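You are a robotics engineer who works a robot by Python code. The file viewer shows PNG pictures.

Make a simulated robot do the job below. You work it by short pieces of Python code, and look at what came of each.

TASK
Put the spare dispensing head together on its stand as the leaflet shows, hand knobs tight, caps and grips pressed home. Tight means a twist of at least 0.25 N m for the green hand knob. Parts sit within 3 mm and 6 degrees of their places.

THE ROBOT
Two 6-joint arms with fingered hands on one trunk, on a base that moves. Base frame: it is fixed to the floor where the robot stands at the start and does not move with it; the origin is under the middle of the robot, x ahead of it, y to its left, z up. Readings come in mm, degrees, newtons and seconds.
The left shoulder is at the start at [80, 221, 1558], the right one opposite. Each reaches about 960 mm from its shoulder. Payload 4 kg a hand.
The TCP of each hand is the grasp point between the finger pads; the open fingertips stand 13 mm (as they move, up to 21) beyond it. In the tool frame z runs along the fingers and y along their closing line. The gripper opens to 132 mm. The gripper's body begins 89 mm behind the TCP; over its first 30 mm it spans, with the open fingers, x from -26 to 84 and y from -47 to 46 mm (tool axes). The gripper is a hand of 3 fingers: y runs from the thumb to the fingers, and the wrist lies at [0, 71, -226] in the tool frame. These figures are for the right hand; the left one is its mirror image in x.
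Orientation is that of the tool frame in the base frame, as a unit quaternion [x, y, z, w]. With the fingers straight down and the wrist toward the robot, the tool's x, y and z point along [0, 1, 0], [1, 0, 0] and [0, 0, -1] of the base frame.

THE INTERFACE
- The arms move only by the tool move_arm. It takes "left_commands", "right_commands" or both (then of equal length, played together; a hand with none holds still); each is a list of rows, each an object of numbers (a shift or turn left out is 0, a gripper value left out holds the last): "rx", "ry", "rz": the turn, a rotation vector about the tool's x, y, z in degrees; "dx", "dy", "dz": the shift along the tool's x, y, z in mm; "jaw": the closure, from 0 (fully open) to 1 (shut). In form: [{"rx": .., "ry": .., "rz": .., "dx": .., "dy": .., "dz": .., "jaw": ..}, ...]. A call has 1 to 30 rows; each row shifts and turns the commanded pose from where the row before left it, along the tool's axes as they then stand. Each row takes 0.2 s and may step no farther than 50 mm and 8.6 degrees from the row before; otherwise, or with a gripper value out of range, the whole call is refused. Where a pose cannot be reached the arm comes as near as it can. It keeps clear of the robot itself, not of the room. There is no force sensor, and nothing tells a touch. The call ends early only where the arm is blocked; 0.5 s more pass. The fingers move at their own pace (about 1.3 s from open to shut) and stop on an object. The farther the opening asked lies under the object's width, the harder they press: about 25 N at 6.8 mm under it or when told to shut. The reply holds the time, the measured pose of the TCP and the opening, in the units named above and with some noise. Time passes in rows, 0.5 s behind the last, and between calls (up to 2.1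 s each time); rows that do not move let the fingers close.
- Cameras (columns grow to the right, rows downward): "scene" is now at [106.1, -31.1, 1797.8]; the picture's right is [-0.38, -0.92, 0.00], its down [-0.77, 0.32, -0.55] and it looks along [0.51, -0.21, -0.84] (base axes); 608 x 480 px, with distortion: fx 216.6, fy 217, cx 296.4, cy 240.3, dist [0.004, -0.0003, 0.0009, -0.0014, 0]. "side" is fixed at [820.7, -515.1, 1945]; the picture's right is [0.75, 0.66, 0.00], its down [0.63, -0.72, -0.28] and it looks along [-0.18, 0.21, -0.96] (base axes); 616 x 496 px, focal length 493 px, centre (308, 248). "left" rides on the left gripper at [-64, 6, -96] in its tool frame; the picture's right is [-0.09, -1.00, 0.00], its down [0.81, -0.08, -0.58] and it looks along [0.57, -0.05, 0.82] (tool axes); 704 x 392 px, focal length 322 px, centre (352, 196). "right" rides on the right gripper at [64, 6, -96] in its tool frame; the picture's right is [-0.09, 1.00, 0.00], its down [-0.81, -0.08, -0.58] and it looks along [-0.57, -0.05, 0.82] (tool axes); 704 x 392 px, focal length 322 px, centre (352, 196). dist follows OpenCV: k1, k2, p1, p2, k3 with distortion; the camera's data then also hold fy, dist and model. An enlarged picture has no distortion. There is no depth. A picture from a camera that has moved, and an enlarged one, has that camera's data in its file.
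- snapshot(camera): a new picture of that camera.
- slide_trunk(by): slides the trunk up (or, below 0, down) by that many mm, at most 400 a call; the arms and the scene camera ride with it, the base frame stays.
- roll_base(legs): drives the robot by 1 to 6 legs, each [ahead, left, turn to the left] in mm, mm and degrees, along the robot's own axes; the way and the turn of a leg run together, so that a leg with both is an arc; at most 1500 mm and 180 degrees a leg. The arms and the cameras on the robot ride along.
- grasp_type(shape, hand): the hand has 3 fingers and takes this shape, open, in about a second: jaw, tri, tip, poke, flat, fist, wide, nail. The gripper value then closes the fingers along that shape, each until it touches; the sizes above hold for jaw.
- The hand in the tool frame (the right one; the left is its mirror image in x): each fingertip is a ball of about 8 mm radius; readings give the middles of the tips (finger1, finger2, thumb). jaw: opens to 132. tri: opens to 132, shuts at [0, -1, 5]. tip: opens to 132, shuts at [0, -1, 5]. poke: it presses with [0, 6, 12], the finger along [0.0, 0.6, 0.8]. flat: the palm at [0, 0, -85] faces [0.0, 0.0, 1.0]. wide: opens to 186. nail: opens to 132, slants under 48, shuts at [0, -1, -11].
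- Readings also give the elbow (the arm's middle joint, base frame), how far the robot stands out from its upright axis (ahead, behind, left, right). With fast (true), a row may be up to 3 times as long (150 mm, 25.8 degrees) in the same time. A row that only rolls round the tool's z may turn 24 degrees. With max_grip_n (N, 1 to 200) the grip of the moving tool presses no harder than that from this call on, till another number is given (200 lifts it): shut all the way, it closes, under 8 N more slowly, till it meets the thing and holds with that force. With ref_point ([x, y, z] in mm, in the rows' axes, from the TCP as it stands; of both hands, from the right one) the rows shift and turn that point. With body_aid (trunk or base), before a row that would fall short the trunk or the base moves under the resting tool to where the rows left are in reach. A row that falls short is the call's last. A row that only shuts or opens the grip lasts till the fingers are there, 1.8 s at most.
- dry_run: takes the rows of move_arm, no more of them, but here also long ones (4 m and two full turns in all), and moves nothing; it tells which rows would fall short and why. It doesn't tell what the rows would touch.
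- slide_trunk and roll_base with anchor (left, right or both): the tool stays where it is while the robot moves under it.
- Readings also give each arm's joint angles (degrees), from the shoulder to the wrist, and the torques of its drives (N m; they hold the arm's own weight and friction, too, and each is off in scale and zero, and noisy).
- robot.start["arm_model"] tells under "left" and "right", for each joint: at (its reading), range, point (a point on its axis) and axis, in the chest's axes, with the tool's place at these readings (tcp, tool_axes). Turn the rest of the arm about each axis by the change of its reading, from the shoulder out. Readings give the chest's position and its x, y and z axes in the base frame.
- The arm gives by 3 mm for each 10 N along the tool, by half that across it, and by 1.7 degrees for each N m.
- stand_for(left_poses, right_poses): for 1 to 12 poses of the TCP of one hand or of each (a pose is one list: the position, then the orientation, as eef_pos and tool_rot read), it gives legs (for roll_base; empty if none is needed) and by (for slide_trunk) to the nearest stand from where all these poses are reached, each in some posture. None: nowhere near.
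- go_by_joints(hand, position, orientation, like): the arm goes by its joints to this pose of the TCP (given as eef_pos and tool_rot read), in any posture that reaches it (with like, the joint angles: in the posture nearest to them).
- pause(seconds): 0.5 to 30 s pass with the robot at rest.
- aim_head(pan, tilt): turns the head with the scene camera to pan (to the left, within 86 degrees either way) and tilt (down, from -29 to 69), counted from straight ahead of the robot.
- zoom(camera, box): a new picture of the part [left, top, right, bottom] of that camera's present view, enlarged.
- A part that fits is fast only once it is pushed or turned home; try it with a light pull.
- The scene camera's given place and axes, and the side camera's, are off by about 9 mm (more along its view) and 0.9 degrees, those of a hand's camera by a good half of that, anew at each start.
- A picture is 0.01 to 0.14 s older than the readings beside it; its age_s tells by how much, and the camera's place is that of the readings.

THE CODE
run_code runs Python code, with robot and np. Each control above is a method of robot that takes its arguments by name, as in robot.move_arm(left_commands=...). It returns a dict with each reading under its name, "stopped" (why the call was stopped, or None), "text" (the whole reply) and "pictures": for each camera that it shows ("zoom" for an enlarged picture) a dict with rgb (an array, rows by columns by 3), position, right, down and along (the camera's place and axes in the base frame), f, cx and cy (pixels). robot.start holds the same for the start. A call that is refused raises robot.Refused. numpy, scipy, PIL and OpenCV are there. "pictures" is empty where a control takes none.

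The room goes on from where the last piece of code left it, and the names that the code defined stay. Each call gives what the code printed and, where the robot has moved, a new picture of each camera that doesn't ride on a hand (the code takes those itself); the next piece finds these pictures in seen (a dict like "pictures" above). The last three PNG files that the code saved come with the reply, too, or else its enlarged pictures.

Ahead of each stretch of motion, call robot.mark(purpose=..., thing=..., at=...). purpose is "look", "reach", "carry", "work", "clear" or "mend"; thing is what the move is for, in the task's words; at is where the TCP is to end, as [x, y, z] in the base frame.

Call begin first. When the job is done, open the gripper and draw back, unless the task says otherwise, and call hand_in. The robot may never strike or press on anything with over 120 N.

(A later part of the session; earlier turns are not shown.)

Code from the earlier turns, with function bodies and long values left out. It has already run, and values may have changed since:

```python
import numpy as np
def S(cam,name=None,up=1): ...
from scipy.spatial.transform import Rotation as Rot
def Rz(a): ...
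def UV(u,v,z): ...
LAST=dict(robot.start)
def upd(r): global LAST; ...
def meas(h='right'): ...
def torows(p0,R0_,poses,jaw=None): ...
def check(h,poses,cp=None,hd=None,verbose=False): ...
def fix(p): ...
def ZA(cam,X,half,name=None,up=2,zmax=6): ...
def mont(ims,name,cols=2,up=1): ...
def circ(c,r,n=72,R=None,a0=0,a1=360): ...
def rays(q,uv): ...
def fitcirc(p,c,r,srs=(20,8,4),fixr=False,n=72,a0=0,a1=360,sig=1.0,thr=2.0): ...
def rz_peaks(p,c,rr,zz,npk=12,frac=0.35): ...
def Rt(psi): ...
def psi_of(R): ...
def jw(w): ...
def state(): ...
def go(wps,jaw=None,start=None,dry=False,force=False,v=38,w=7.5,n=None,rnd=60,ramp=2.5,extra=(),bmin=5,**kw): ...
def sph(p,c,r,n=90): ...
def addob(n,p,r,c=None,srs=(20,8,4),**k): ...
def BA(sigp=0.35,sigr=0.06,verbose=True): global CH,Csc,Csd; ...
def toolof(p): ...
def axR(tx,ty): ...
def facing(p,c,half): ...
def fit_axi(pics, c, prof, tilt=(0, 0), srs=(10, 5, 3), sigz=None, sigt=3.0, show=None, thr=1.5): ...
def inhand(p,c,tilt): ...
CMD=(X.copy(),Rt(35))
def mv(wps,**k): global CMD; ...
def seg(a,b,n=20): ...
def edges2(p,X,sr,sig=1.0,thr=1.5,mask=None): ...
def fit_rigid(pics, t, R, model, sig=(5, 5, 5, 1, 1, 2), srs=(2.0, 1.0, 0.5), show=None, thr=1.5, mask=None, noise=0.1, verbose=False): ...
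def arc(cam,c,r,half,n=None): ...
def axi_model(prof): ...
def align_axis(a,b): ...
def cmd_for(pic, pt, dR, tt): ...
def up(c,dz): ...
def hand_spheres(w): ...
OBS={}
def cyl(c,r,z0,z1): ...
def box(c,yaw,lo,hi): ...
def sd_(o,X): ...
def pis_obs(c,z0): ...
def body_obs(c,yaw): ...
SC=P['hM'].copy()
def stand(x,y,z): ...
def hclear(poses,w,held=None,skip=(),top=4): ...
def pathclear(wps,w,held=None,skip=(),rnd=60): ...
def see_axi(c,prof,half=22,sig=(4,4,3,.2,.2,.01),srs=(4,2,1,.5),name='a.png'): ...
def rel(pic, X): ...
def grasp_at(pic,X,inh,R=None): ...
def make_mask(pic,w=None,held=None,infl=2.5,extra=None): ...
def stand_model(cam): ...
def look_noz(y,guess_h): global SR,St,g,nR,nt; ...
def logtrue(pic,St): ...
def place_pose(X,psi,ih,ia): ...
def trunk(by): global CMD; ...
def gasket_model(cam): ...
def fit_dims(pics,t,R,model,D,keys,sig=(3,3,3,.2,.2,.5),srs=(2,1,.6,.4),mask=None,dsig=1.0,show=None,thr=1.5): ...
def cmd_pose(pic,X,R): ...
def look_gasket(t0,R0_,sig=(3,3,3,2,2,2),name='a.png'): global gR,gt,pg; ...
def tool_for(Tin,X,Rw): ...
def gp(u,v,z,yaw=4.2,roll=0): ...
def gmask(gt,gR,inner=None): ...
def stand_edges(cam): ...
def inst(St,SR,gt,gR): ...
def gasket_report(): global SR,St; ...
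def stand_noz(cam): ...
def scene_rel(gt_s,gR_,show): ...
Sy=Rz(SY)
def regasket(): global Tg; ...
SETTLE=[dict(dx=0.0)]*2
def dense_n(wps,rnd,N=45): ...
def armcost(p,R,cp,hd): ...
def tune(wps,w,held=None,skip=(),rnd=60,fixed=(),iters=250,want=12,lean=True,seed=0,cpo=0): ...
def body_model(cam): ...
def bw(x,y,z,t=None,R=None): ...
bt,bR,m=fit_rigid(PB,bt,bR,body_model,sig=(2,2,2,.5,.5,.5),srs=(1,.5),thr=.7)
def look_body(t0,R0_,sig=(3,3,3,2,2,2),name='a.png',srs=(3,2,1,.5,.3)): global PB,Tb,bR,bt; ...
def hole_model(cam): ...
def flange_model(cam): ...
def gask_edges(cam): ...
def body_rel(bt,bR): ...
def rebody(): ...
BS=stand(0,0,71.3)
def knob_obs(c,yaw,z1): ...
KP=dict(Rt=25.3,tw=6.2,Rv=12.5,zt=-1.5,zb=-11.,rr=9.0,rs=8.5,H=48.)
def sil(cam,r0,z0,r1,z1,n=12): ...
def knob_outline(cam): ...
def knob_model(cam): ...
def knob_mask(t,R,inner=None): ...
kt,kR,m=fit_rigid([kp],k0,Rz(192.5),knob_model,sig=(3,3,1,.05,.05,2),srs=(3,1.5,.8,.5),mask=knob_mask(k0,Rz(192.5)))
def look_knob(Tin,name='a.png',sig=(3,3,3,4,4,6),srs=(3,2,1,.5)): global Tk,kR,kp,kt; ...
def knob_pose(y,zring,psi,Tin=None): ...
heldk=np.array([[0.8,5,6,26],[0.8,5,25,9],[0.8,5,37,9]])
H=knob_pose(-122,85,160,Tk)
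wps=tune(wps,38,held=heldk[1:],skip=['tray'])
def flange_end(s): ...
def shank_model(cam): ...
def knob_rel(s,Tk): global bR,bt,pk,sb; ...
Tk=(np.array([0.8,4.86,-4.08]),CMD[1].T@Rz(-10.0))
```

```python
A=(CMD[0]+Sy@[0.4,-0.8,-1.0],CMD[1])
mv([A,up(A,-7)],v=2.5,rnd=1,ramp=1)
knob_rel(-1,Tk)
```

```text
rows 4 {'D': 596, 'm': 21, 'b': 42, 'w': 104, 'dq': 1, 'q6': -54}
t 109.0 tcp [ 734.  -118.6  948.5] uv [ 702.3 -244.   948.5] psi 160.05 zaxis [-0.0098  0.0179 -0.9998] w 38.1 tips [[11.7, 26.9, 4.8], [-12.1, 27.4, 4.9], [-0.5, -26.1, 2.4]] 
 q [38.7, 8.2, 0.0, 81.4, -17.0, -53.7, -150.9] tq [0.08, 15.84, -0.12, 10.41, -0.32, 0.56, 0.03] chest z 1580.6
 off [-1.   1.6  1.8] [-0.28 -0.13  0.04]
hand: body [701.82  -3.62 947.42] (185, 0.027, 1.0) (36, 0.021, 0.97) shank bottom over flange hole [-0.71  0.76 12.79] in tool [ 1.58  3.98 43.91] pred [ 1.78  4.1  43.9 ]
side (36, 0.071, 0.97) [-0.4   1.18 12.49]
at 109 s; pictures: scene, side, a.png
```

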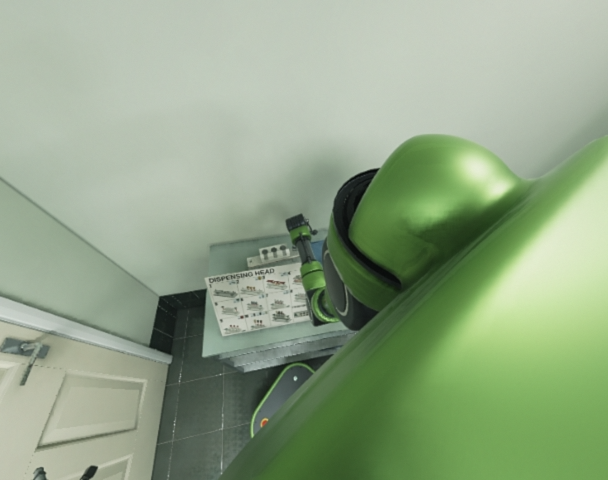

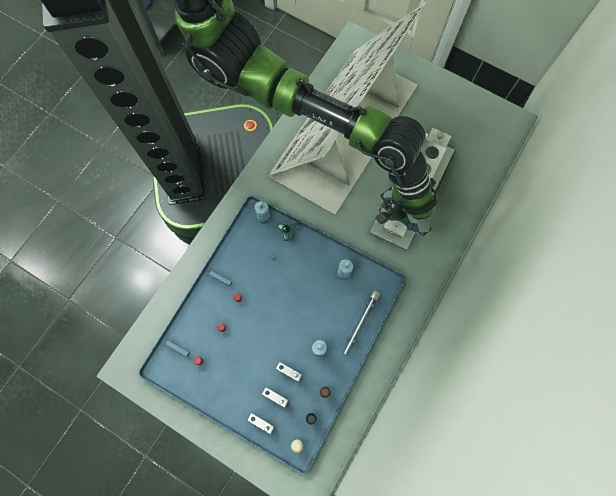

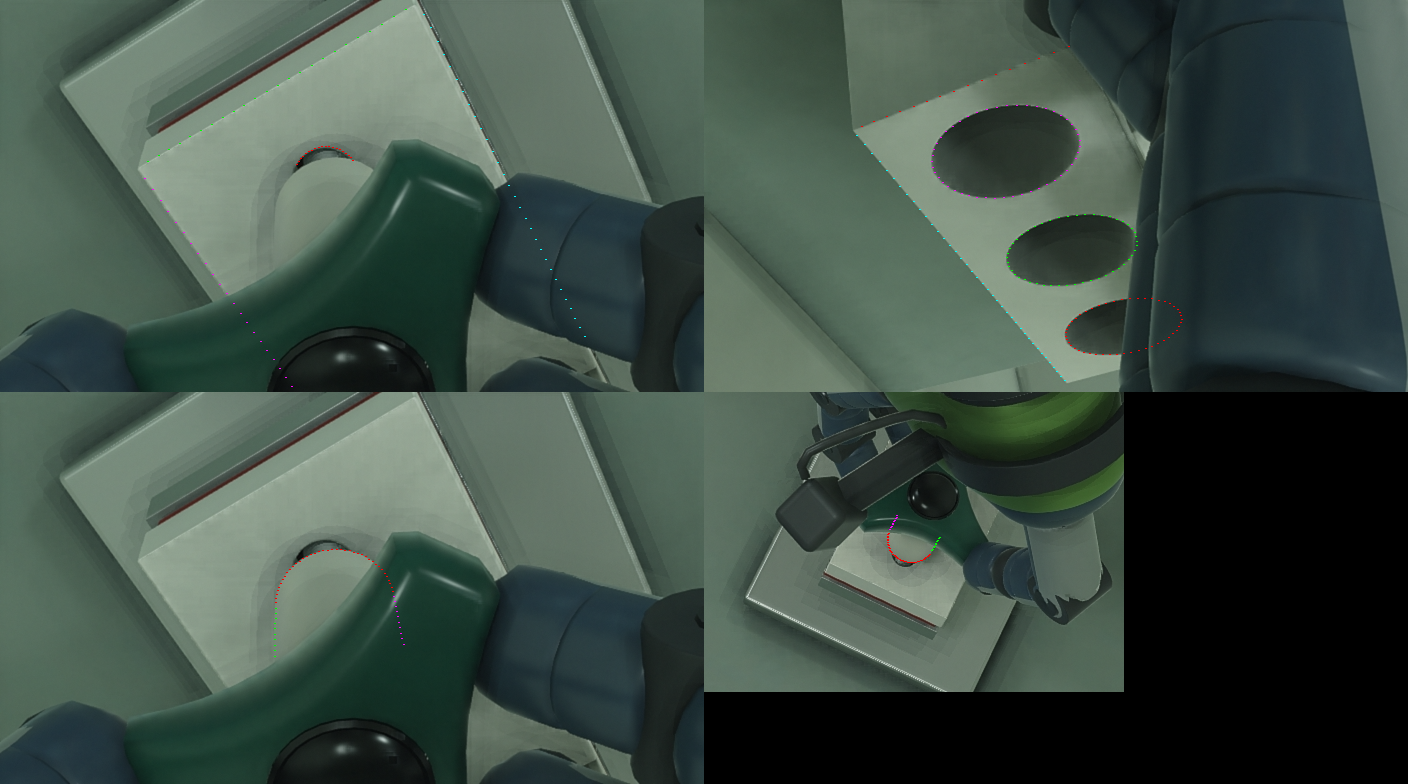

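```python
mv([up(CMD,-8)],v=2.5,ramp=1)
knob_rel(-1,Tk)
```

```text
rows 4 {'D': 602, 'm': 21, 'b': 36, 'w': 104, 'dq': 1, 'q6': -53}
t 110.0 tcp [ 735.  -118.1  939.2] uv [ 703.4 -243.7  939.2] psi 159.96 zaxis [-0.0098  0.0179 -0.9998] w 38.4 tips [[11.7, 26.9, 4.8], [-12.2, 26.3, 4.8], [-0.2, -27.1, 2.8]] 
 q [38.6, 8.3, 0.0, 80.0, -17.4, -52.3, -150.4] tq [1.14, 12.0, -0.16, 7.86, -0.26, 0.03, -0.07] chest z 1580.7
 off [0.  2.1 0.5] [-0.28 -0.12 -0.05]
hand: body [701.6   -3.68 948.46] (174, 0.024, 0.99) (39, 0.032, 1.0) shank bottom over flange hole [-0.27  0.55  5.07] in tool [ 2.02  3.71 43.9 ] pred [ 1.78  4.1  43.9 ]
side (33, 0.064, 0.76) [0.14 2.09 4.8 ]
at 110 s; pictures: scene, side, a.png
```

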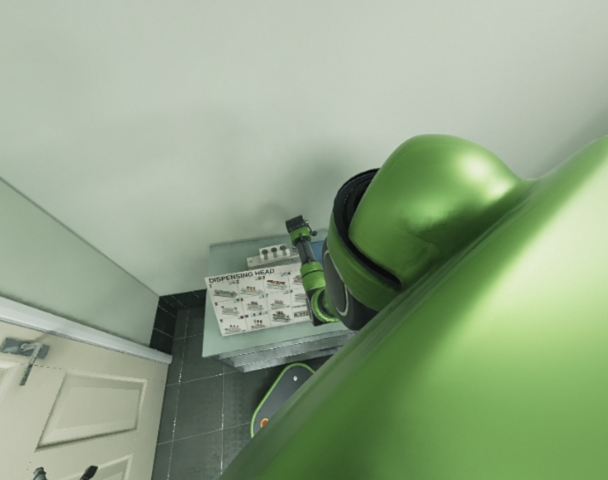

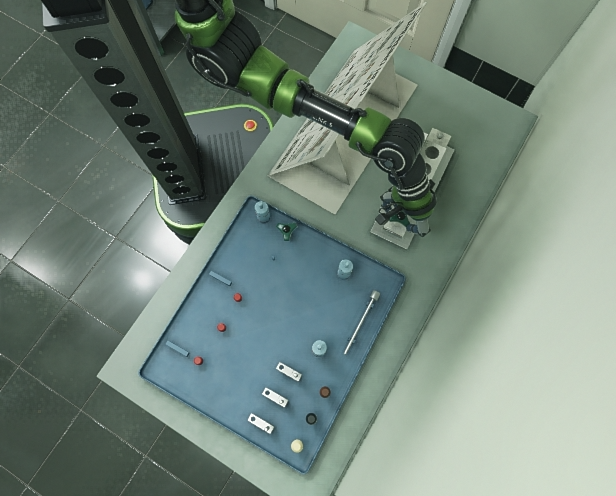

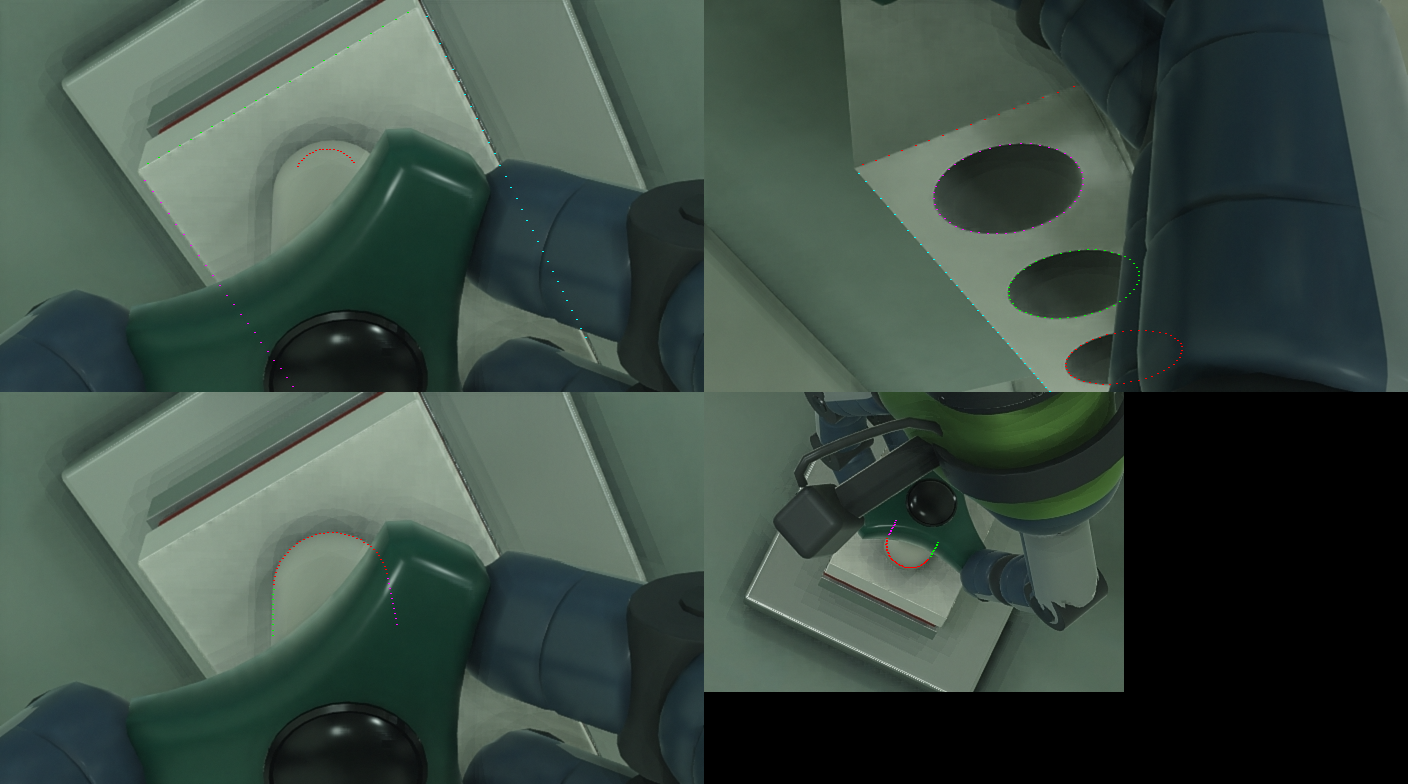

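```python
def turn_poses(c0,axis,ang,dz=0,step=8.3,ramp=1.5):
    n=int(np.ceil(abs(ang)/step+ramp-.5)); k=np.arange(n)+.5; sp=np.minimum(1,np.minimum(k,n-k)/ramp); ts=np.cumsum(sp)/sp.sum()
    return [(axis+Rz(ang*t)@(c0[0]-axis)+[0,0,dz*t],Rz(ang*t)@c0[1]) for t in ts]
def run(poses,jaw=None,extra=(),pre=(),**kw):
    global CMD
    rows=list(pre)+torows(*CMD,poses,jaw)+list(extra); print('rows',len(rows),check('right',poses))
    t=robot.dry_run(right_commands=rows[:30])['text']
    if not t.startswith('every row'): raise RuntimeError(t)
    for i in range(0,len(rows),30):
        r=upd(robot.move_arm(right_commands=rows[i:i+30],**kw))
        if r['stopped']: break
    CMD=poses[-1]; state(); print(' off',(meas()[0]-CMD[0]).round(1),np.degrees(Rot.from_matrix(meas()[1]@CMD[1].T).as_rotvec()).round(2))
AX=CMD[0]+CMD[1]@Tk[0]; print(AX,stand(0,-122,0))
AX[:2]=0.5*(AX[:2]+stand(0,-122,0)[:2])
robot.mark(purpose='work',thing='green hand knob',at=turn_poses(CMD,AX,-120)[-1][0].tolist())
run(turn_poses(CMD,AX,-120,-0.3))
def knob_state(s,Tin,name='a.png'):
    global bt,bR
    im=look_knob(Tin,name=None,sig=(1,1,1,1,1,10),srs=(2.5,1.5,.8,.4))
    a=ZA('side',stand(0,s*122,30),40); mont([im,S('right'),a['rgb'][50:442]],name,2,.9)
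Tk0=Tk; knob_state(-1,Tk0)
```

```text
[ 730.07832562 -120.27359307  942.84248326] [ 728.307933   -118.96614333  875.83770823]
rows 16 {'D': 683, 'm': 5, 'b': 37, 'w': 52, 'dq': 11, 'q6': -110}
t 113.5 tcp [ 726.8 -123.5  939.3] uv [ 694.4 -247.6  939.3] psi 40.15 zaxis [ 0.0308 -0.009  -0.9995] w 38.4 tips [[11.7, 26.9, 4.8], [-11.6, 26.9, 4.0], [0.0, -25.6, 2.8]] 
 q [36.4, 27.7, 0.0, 51.9, -24.0, -110.9, -36.5] tq [3.99, 19.24, -0.11, 6.49, -1.02, -1.07, 0.17] chest z 1580.7
 off [1.  0.8 0.9] [-0.46 -0.29  0.14]
knob [ 726.97 -117.45  941.91] yaw [-129.2   -1.1    0.2] axis [ 0.014 -0.015  1.   ] (113, 0.077, 0.83) in tool [ 0.72  4.97 -4.38] twist -90.7
at 114 s; pictures: scene, side, a.png
```

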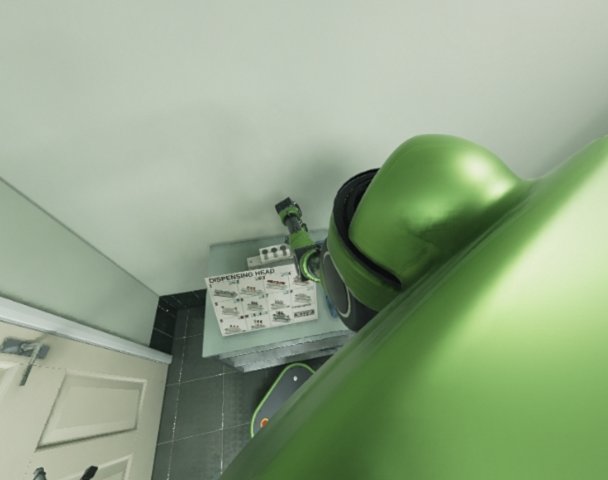

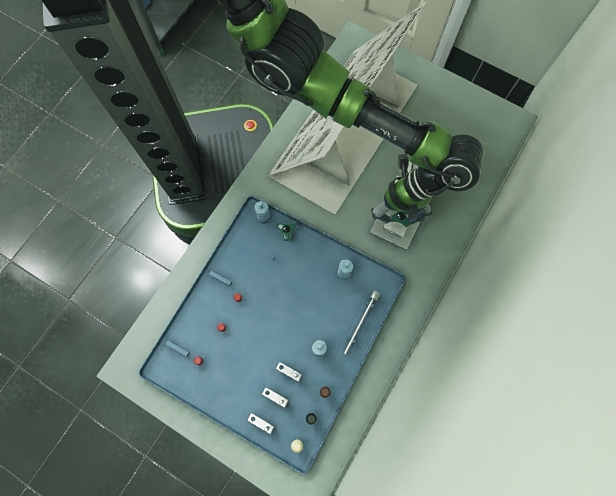

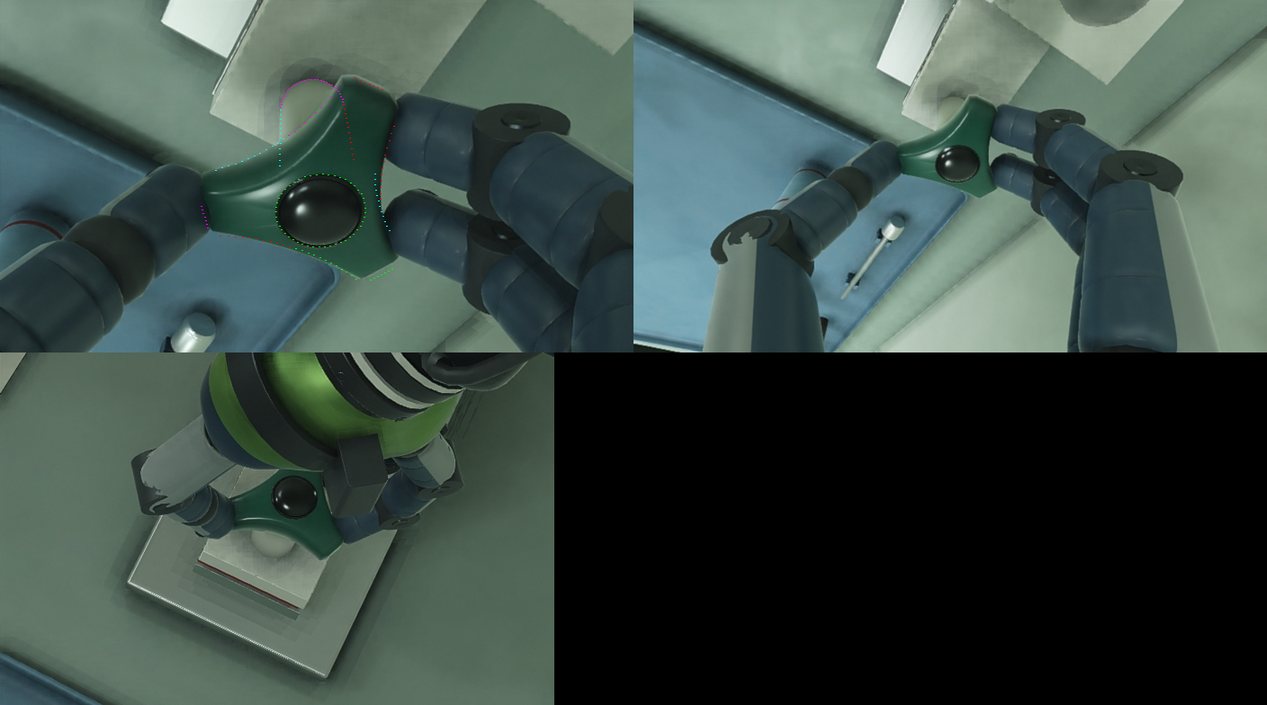

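```python
def side_knob(s,z0,yaw0):
    a=ZA('side',stand(0,s*122,50),40); c=stand(0,s*122,z0)
    c2,rr,e,m=fitcirc(a,c,9.25,srs=(6,4,2.5),fixr=True,thr=2)
    d=Sy.T@(c2-c); q=fix(a); v=Sy.T@(c-q['position']); v=v/-v[2]
    print('side ring: across',round(d[0]-d[1]*v[0]/v[1],2),'z if on the axis',round(z0+d[1]/v[1],2),len(e),round(m,3)); return a
side_knob(-1,66.5,0)
TKV=(np.array([0.7,4.9,-3.8]),np.array([[0,-1,0],[-1,0,0],[0,0,-1.]]))
def regrip(s,psi0,psi1,zr,lift=23,wopen=55):
    A=knob_pose(s*122,zr,psi0,TKV);B=knob_pose(s*122,zr,psi1,TKV); ax=stand(0,s*122,0)
    n=int(np.ceil(abs(psi1-psi0)/8.2))+5; u=np.arange(1,n+1)
    sm=lambda x:np.clip(x,0,1)
    tt=np.cumsum(np.clip(np.minimum(u-2,n-1.5-u)/1.2,0,1));tt/=tt[-1]
    zz=lift*np.minimum(sm(u/2.6),sm((n-u)/3.4)); bl=sm(u/6)
    poses=[]
    dp=CMD[0]-A[0]; dr=Rot.from_matrix(CMD[1]@A[1].T).as_rotvec()
    for t,z,b in zip(tt,zz,bl):
        M=Rz((psi1-psi0)*t); poses.append((ax+M@(A[0]-ax)+[0,0,z]+dp*(1-b),Rot.from_rotvec(dr*(1-b)).as_matrix()@M@A[1]))
    return poses
OBS['knobR']=knob_obs(stand(0,-122,0),psi_of(CMD[1])+9.98+180,SC[2]+67)
ps_=regrip(-1,40,160,66.5); print(hclear(ps_,55),check('right',ps_))
```

```text
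side ring: across -0.22 z if on the axis 69.89 57 0.118
[('knobR', 3.5), ('body', 6.6), ('stand', 30.7), ('pis2', 102.5)] {'D': 678, 'm': 1, 'b': 35, 'w': 50, 'dq': 9, 'q6': -114}
at 114 s; pictures: 666_zoom.png
```

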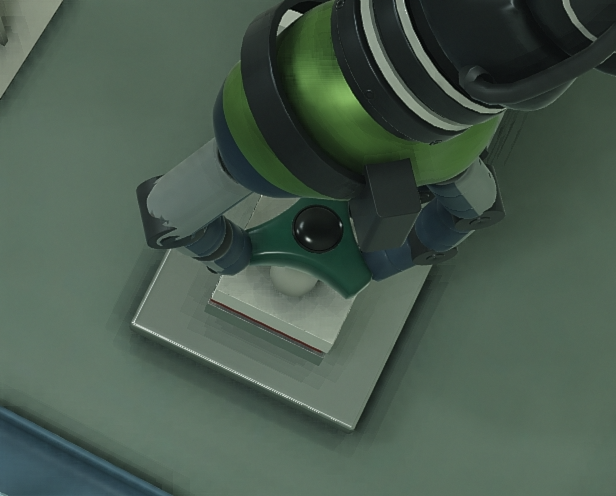

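```python
def wrench():
    return LAST['right_joint torques']
def cycle(s,psi0,psi1,zr,ang,dz=-0.5,**k):
    ps_=regrip(s,psi0,psi1,zr,**k)
    run(ps_,pre=[dict(jaw=jw(55))],extra=[dict(jaw=1.0)])
    look_knob((TKV[0],TKV[1]),name=None,sig=(1.5,1.5,1.5,.5,.5,10),srs=(2.5,1.5,.8,.4)); side_knob(s,zr,0)
    run(turn_poses(CMD,stand(0,s*122,0),ang,dz))
    knob_state(s,TKV); side_knob(s,zr,0)
cycle(-1,40,160,66.0,-120)
```

```text
rows 22 {'D': 678, 'm': 1, 'b': 35, 'w': 50, 'dq': 9, 'q6': -114}
t 120.5 tcp [ 734.3 -117.8  937.9] uv [ 702.8 -243.3  937.9] psi 159.95 zaxis [-5.0e-04 -5.6e-03 -1.0e+00] w 38.0 tips [[11.7, 24.6, 4.3], [-12.2, 26.2, 4.5], [-0.2, -27.1, 3.1]] 
 q [37.7, 8.1, 0.0, 79.8, -19.7, -52.1, -148.8] tq [0.5, 15.93, -0.09, 10.24, -0.19, 0.31, -0.06] chest z 1581.7
 off [ 1.   1.3 -0.1] [-0.32  0.03 -0.05]
knob [ 731.44 -119.87  943.97] yaw [-9.6  0.  -0.3] axis [-0.005  0.     1.   ] (111, 0.096, 0.82) in tool [ 1.64  3.55 -6.28] twist -90.6
side ring: across -0.4 z if on the axis 70.03 62 0.124
rows 16 {'D': 688, 'm': 5, 'b': 35, 'w': 46, 'dq': 10, 'q6': -110}
t 124.4 tcp [ 727.6 -121.6  937.4] uv [ 695.5 -245.9  937.4] psi 39.89 zaxis [ 0.0012 -0.0026 -1.    ] w 37.3 tips [[12.6, 26.0, 5.4], [-12.7, 27.4, 4.6], [-0.2, -27.1, 3.1]] 
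 q [36.7, 29.4, 0.0, 48.8, -23.3, -110.8, -36.7] tq [2.3, 21.01, -0.11, 6.86, -0.69, -1.26, 0.01] chest z 1581.9
 off [ 1.9  1.6 -0.1] [-0.15 -0.07 -0.11]
knob [ 728.6  -117.89  941.83] yaw [-128.8   -1.3    0.2] axis [ 0.015 -0.017  1.   ] (111, 0.083, 0.73) in tool [ 0.66  4.46 -4.32] twist -91.3
side ring: across -0.32 z if on the axis 69.7 52 0.132
at 124 s; pictures: scene, side, a.png
```

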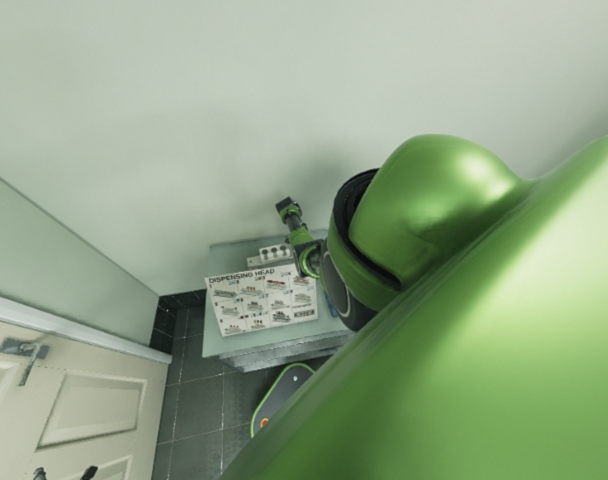

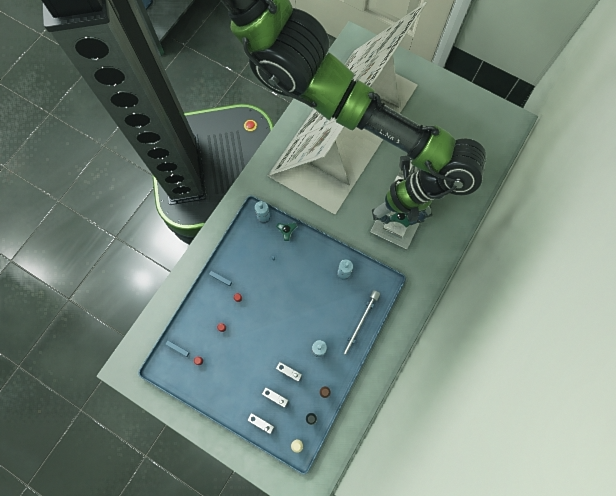

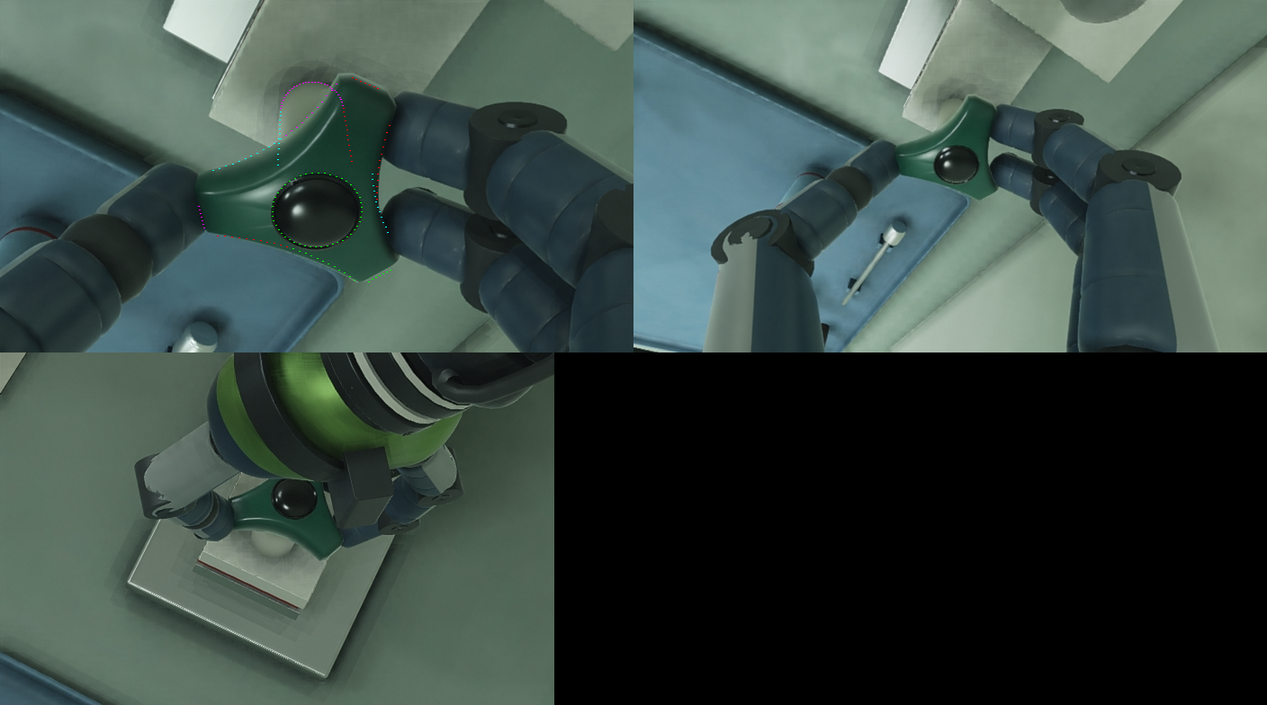

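```python
def knob_gap(s,name='a.png'):
    pk=[ZA('right',stand(0,s*122,16),22),ZA('right',stand(0,s*110,16),45),ZA('right',stand(0,s*50,71),40)]; sh=[]
    t,R=toolof(pk[0]); mk=make_mask(pk[0],held=np.array([[*(TKV[0]+[0,0,7]),26],[*(TKV[0]+[0,0,30]),9],[*(TKV[0]+[0,0,41]),9]]),infl=1)
    mod=lambda cam:flange_end(s)(cam)[1:]
    bt,bR,m=fit_rigid(pk,BS,Sy,mod,sig=(3,3,3,.2,.2,.3),srs=(3,2,1,.5),mask=mk,show=sh,thr=.7)
    b0=bt+bR@[0,s*122,-58+4]
    sb,_,m2=fit_rigid(pk[:1],b0,bR,shank_model,sig=(2,2,.01,.02,.02,.01),srs=(2.5,1.5,.7,.4),mask=knob_mask(kt,kR),show=sh,thr=.5)
    d=bR.T@(sb-bt)-[0,s*122,-58]; v=bR.T@(sb-fix(pk[0])['position']); v/=-v[2]
    print('body',m,'shank',m2,'at z=4:',d.round(2),'ray',v.round(3),'z if centred',round(d[2]+(d[:2]@v[:2])/(v[:2]@v[:2]),2))
    mont([sh[1],sh[3]],name,2,1); return d,v
GAPS=[knob_gap(-1)]
```

```text
body (132, 0.078, 0.72) shank (37, 0.009, 1.0) at z=4: [0.19 2.31 4.02] ray [ 0.237 -0.354 -1.   ] z if centred -0.23
at 124 s; pictures: a.png
```

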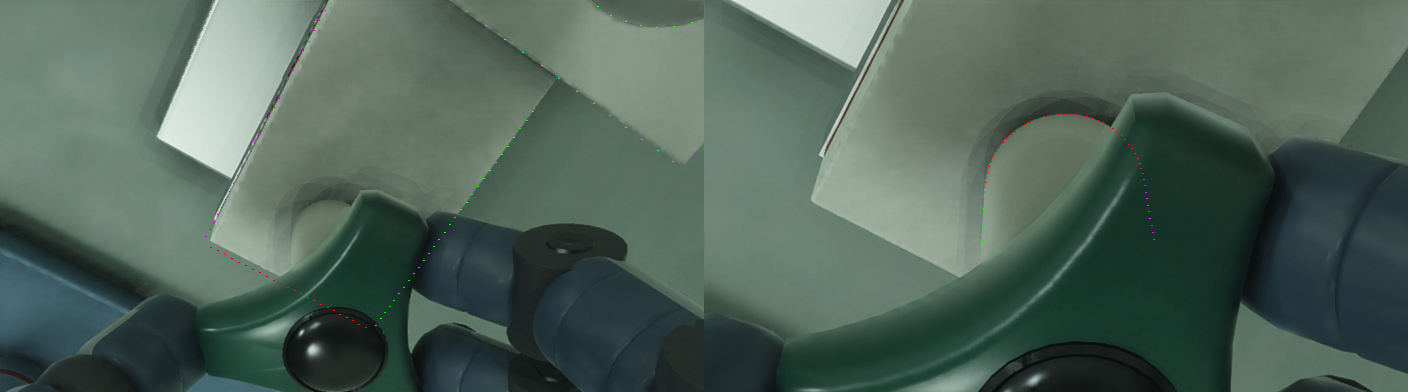

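```python
def knob_gap(s,name='a.png'):
    pk=[ZA('right',stand(0,s*122,16),22),ZA('right',stand(0,s*110,16),45),ZA('right',stand(0,s*50,71),40)]; sh=[]
    t,R=toolof(pk[0]); hm=make_mask(pk[0],infl=1)
    def mk(q,X):
        o=q['position']; d=X-o; ok=hm(q,X)
        for zz in(-2,-12):
            I=(o+d*((kt[2]+zz-o[2])/d[:,2])[:,None]-kt)@kR
            for a in(0,120,240):
                J=I@Rz(a); ok&=~((J[:,0]>0)&(J[:,0]<27)&(np.abs(J[:,1])<8+.012*(26-J[:,0])**2)&(X[:,2]<kt[2]))
        return ok
    cam=Sy.T@(fix(pk[0])['position']-BS)
    def mod(c):
        C=[seg((-23,s*137.9,-58),(23,s*137.9,-58),60),seg((-22,s*67.9,0),(22,s*67.9,0),20),circ((0,s*44,0),15.53,48),seg((24,-66,0),(24,66,0),60)]
        for sx in(1,-1):
            if cam[0]*sx<15: C.append(seg((sx*24,s*75,-58),(sx*24,s*136,-58),40))
        return C
    bt,bR,m=fit_rigid(pk,BS,Sy,mod,sig=(3,3,3,.1,.1,.2),srs=(4,3,2,1,.5),mask=mk,show=sh,thr=.7)
    b0=bt+bR@[0,s*122,-58+4]
    sb,_,m2=fit_rigid(pk[:1],b0,bR,shank_model,sig=(2,2,.01,.02,.02,.01),srs=(2.5,1.5,.7,.4),mask=knob_mask(kt,kR),show=sh,thr=.5)
    d=bR.T@(sb-bt)-[0,s*122,-58]; v=bR.T@(sb-fix(pk[0])['position']); v/=-v[2]
    print('body',m,bt.round(1),'shank',m2,'at z=4:',d.round(2),'ray',v.round(3),'z if centred',round(d[2]+(d[:2]@v[:2])/(v[:2]@v[:2]),2))
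    mont([sh[1],sh[3]],name,2,1); return d,v
GAPS=[knob_gap(-1)]
```

```text
body (168, 0.024, 0.98) [6.984e+02 3.000e-01 9.481e+02] shank (37, 0.038, 1.0) at z=4: [-0.7   1.01  4.  ] ray [ 0.24  -0.363 -1.   ] z if centred 1.18
at 124 s; pictures: a.png
```

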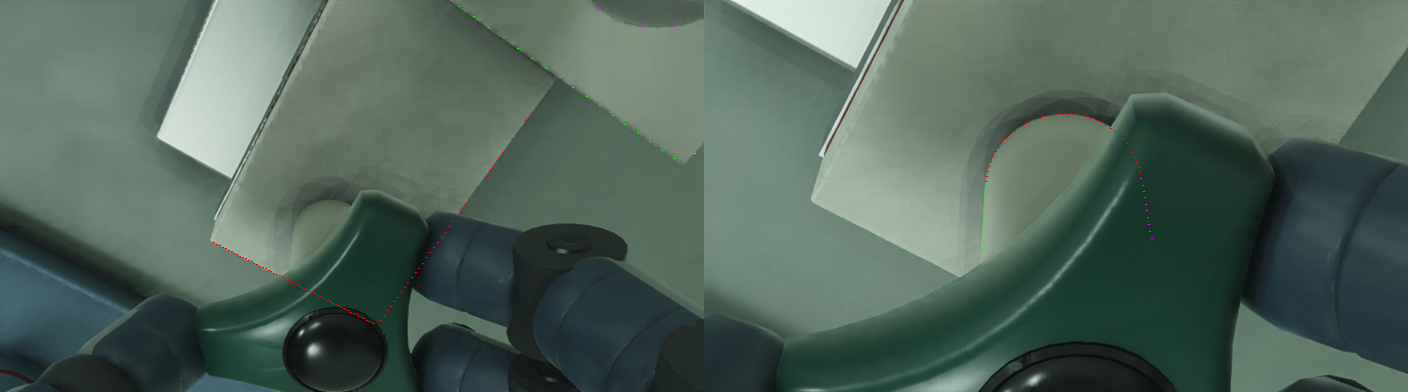

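```python
cycle(-1,40,160,65.5,-120)
GAPS.append(knob_gap(-1,'b.png'))
```

```text
rows 22 {'D': 681, 'm': 1, 'b': 35, 'w': 46, 'dq': 9, 'q6': -114}
t 131.3 tcp [ 735.1 -118.8  936.5] uv [ 703.4 -244.4  936.5] psi 159.79 zaxis [ 2.8e-03 -3.0e-04 -1.0e+00] w 38.0 tips [[12.6, 26.0, 5.4], [-12.6, 25.5, 5.5], [-0.2, -27.1, 3.1]] 
 q [37.9, 8.1, 0.0, 79.6, -19.6, -51.7, -148.7] tq [0.63, 17.11, -0.05, 10.81, -0.25, 0.54, -0.06] chest z 1581.1
 off [ 1.8  0.3 -1. ] [-0.01 -0.16 -0.21]
knob [ 731.02 -119.22  941.54] yaw [-9.8 -1.  -0.3] axis [-0.002  0.018  1.   ] (95, 0.096, 0.73) in tool [-0.39  4.11 -5.27] twist -90.6
side ring: across -0.29 z if on the axis 69.55 56 0.117
rows 16 {'D': 689, 'm': 5, 'b': 35, 'w': 46, 'dq': 10, 'q6': -110}
t 134.9 tcp [ 726.7 -121.6  936.5] uv [ 694.6 -245.7  936.5] psi 40.25 zaxis [ 5.0e-04 -4.4e-03 -1.0e+00] w 38.1 tips [[12.6, 26.0, 5.4], [-12.6, 25.5, 5.5], [-0.2, -27.1, 3.1]] 
 q [36.7, 29.4, 0.0, 48.5, -23.4, -110.6, -36.8] tq [1.71, 24.84, -0.12, 9.37, -0.65, -0.78, 0.09] chest z 1580.1
 off [ 1.   1.6 -0.5] [-0.25 -0.03  0.25]
knob [ 728.54 -118.17  940.31] yaw [-128.1   -1.2    0.3] axis [ 0.014 -0.017  1.   ] (106, 0.082, 0.76) in tool [-0.06  4.2  -4.75] twist -91.7
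side ring: across -0.34 z if on the axis 69.46 46 0.136
body (171, 0.03, 0.96) [698.3   0.  947. ] shank (37, 0.032, 1.0) at z=4: [-0.81  1.15  4.  ] ray [ 0.245 -0.368 -1.   ] z if centred 0.81
at 135 s; pictures: scene, side, a.png, b.png
```

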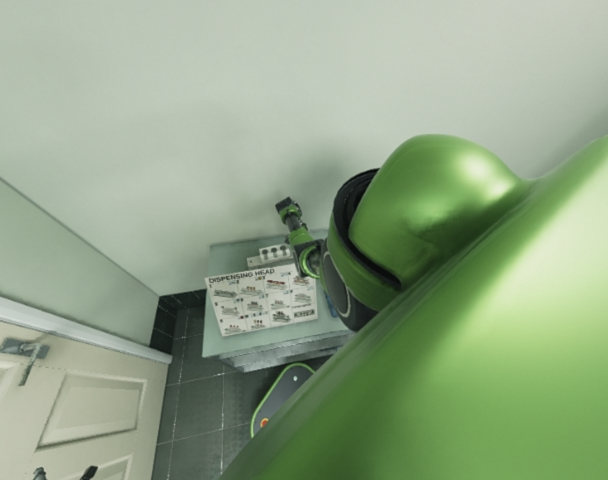

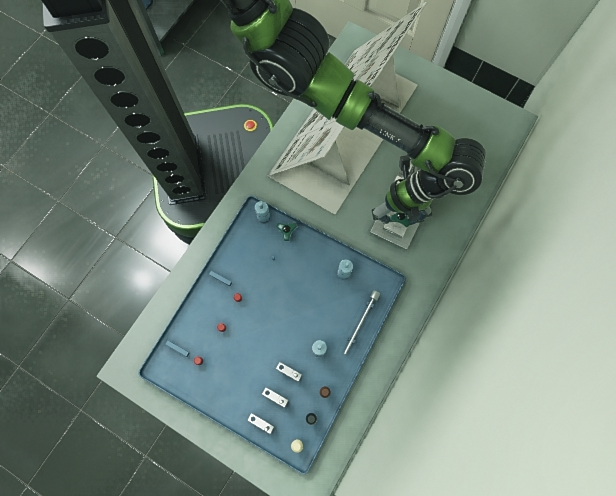

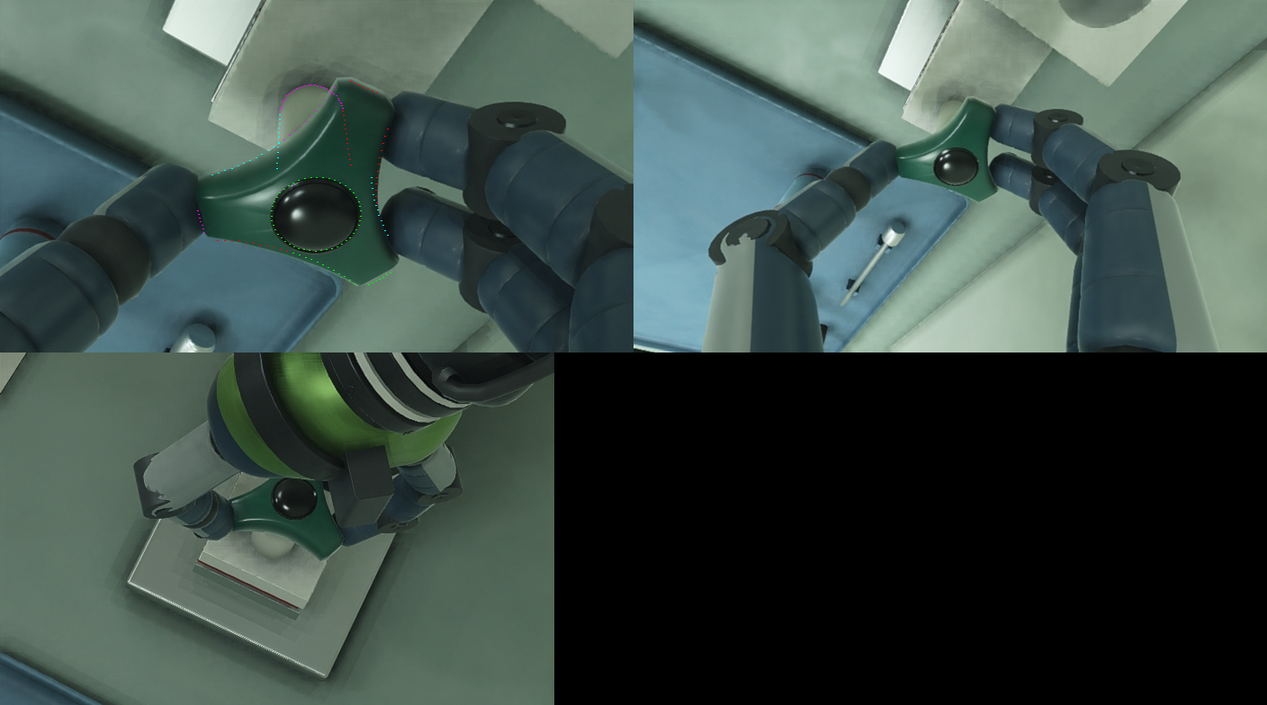

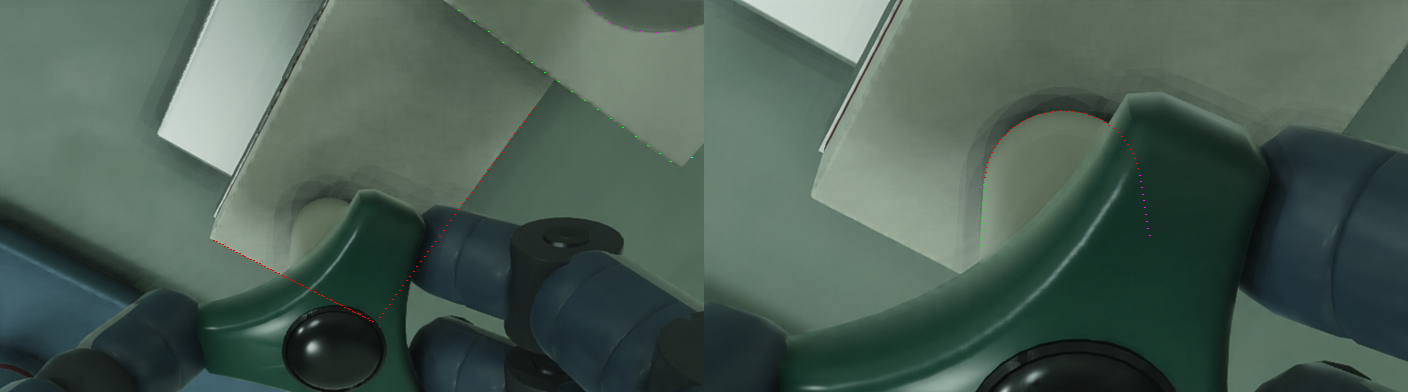

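```python
def twist():
    look_knob(TKV,name=None,sig=(1.2,1.2,1.2,.5,.5,15),srs=(3,2,.8,.4)); return np.degrees(np.arctan2(Tk[1][1,0],Tk[1][0,0]))+90.8
import io,contextlib
def quiet(f,*a,**k):
    with contextlib.redirect_stdout(io.StringIO()) as b: r=f(*a,**k)
    t=b.getvalue()
    if 'STOPPED' in t: print(t); raise RuntimeError('stopped')
    return r
def stroke(s,psi0,psi1,zr,parts=(120,),grip=14):
    quiet(run,regrip(s,psi0,psi1,zr),pre=[dict(jaw=jw(55))],extra=[dict(jaw=1.0)],max_grip_n=grip)
    tw0=quiet(twist); done=0
    for a in parts:
        quiet(run,turn_poses(CMD,stand(0,s*122,0),-a,-0.4*a/120)); done+=a
        tw=quiet(twist); print('  turned',done,'twist',round(tw0,1),'->',round(tw,1),'w',LAST['right_width'],'tq',LAST['right_joint torques'])
        if abs(tw)>4.5: return False
    return True
ZR=65.1
for i in range(3):
    ok=stroke(-1,40,160,ZR); ZR-=0.42
    GAPS.append(knob_gap(-1,'b.png'))
    if not ok: break
knob_state(-1,TKV)
```

```text
turned 120 twist 0.6 -> -0.9 w 37.6 tq [-0.96, 23.21, -0.16, 8.23, 0.23, -0.4, -0.15]
body (169, 0.024, 0.97) [ 6.980e+02 -3.000e-01  9.469e+02] shank (36, 0.023, 1.0) at z=4: [-0.85  1.29  4.  ] ray [ 0.238 -0.364 -1.   ] z if centred 0.45
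  turned 120 twist 0.3 -> -1.4 w 37.7 tq [-0.6, 24.41, -0.08, 8.84, 0.0, 0.0, 0.01]
body (175, 0.031, 0.98) [ 6.973e+02 -9.000e-01  9.464e+02] shank (36, 0.031, 1.0) at z=4: [-0.91  1.44  4.  ] ray [ 0.242 -0.367 -1.   ] z if centred 0.14
  turned 120 twist -0.5 -> -1.6 w 38.5 tq [-0.81, 24.11, -0.19, 8.76, 0.16, -0.24, -0.11]
body (166, 0.025, 0.97) [ 6.984e+02 -3.000e-01  9.466e+02] shank (35, 0.03, 1.0) at z=4: [-0.95  1.57  4.  ] ray [ 0.238 -0.367 -1.   ] z if centred -0.19
knob [ 727.82 -117.8   940.67] yaw [-127.6   -0.9    0.3] axis [ 0.01  -0.013  1.   ] (124, 0.079, 0.84) in tool [ 2.34  3.79 -5.73] twist -92.3
at 167 s; pictures: scene, side, b.png, a.png
```

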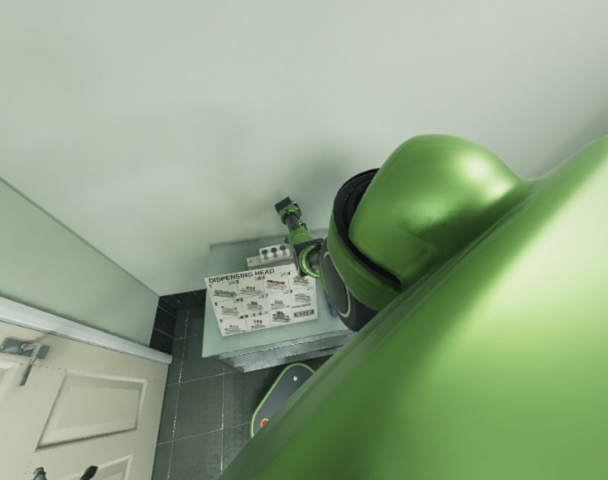

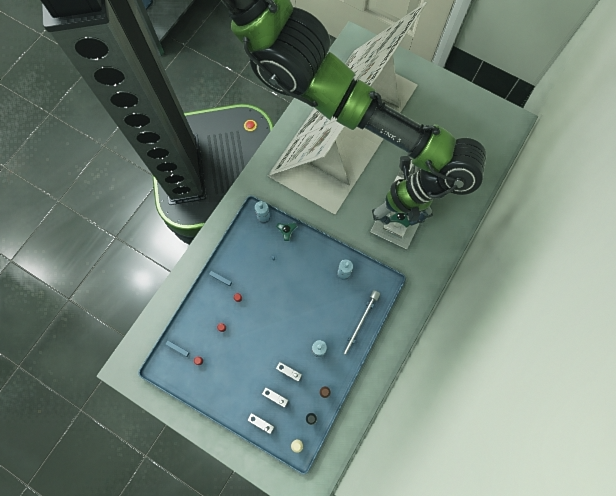

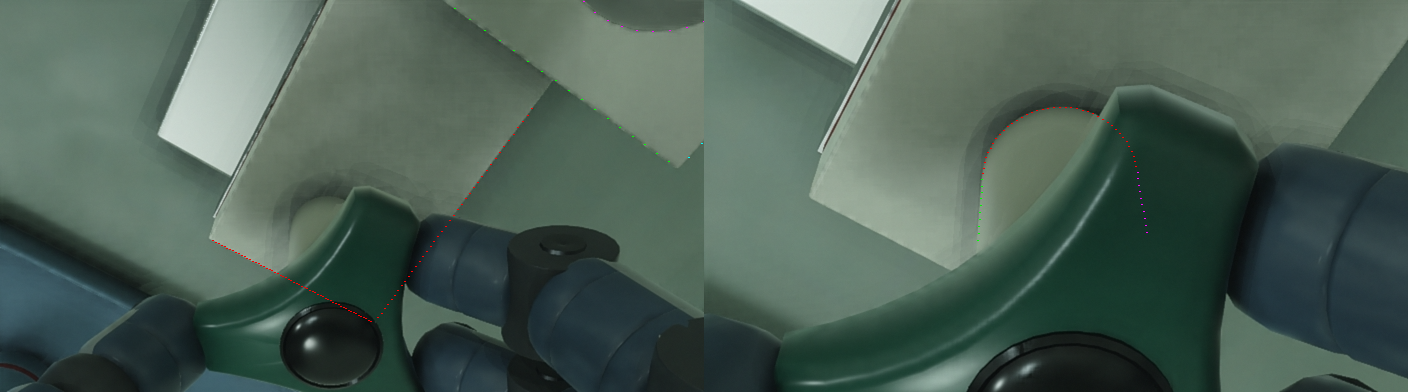

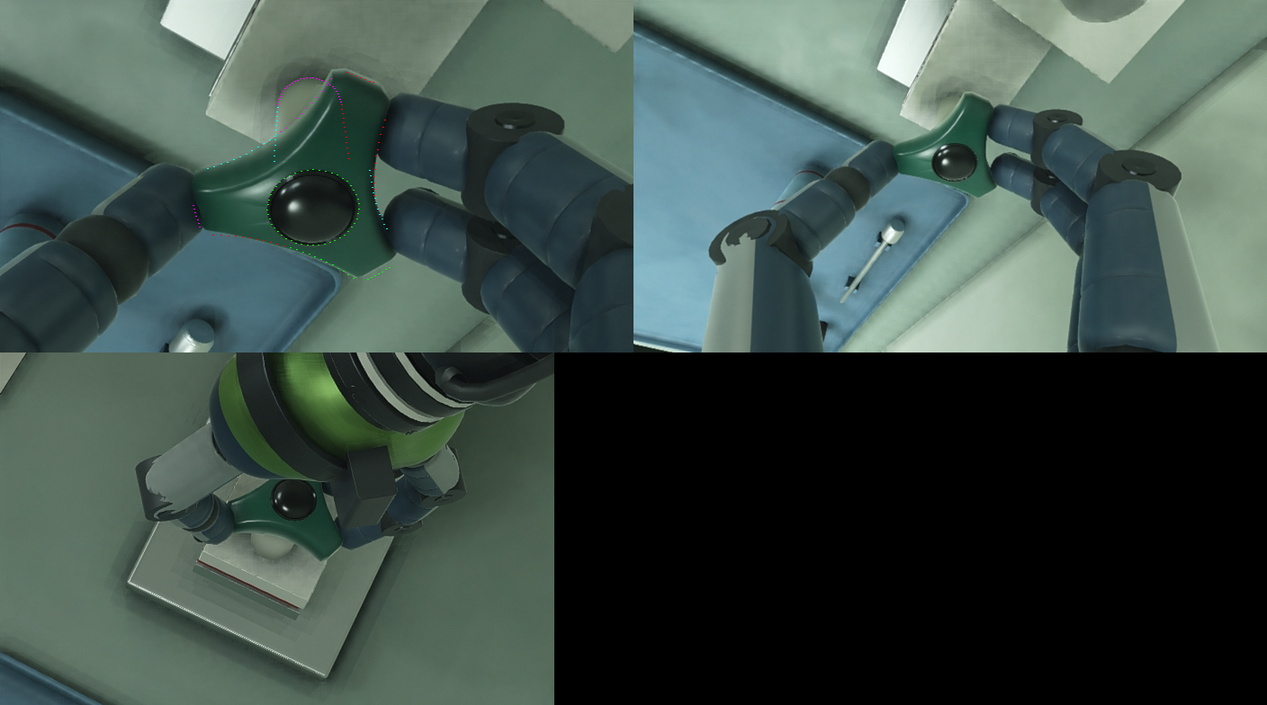

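```python
import inspect, time
robot.mark(purpose='work',thing='right green hand knob',at=[float(x) for x in CMD[0]])
for k in range(2):
    ok=stroke(-1,40,160,ZR,parts=(60,60),grip=14); ZR-=0.42
    knob_gap(-1)
    if not ok: break
print(ZR,ok)
```

```text
  turned 60 twist -0.7 -> -1.9 w 38.2 tq [-1.43, 21.61, -0.05, 10.73, -0.07, 0.15, 0.11]
  turned 120 twist -0.7 -> -1.8 w 37.6 tq [-1.26, 27.87, -0.11, 10.9, 0.14, -0.17, -0.07]
body (165, 0.035, 0.95) [ 6.985e+02 -1.000e-01  9.477e+02] shank (35, 0.015, 1.0) at z=4: [-0.99  1.73  4.  ] ray [ 0.24  -0.365 -1.   ] z if centred -0.56
  turned 60 twist -1.5 -> -1.9 w 38.2 tq [-0.3, 18.21, -0.05, 8.48, -0.23, -0.32, -0.18]
  turned 120 twist -1.5 -> -1.6 w 38.7 tq [-2.44, 23.59, -0.12, 8.33, 0.58, -0.43, -0.32]
body (163, 0.034, 0.9) [ 6.985e+02 -8.000e-01  9.481e+02] shank (35, 0.019, 1.0) at z=4: [-1.01  1.87  3.99] ray [ 0.231 -0.364 -1.   ] z if centred -0.92
62.999999999999986 True
at 190 s; pictures: scene, side, a.png
```

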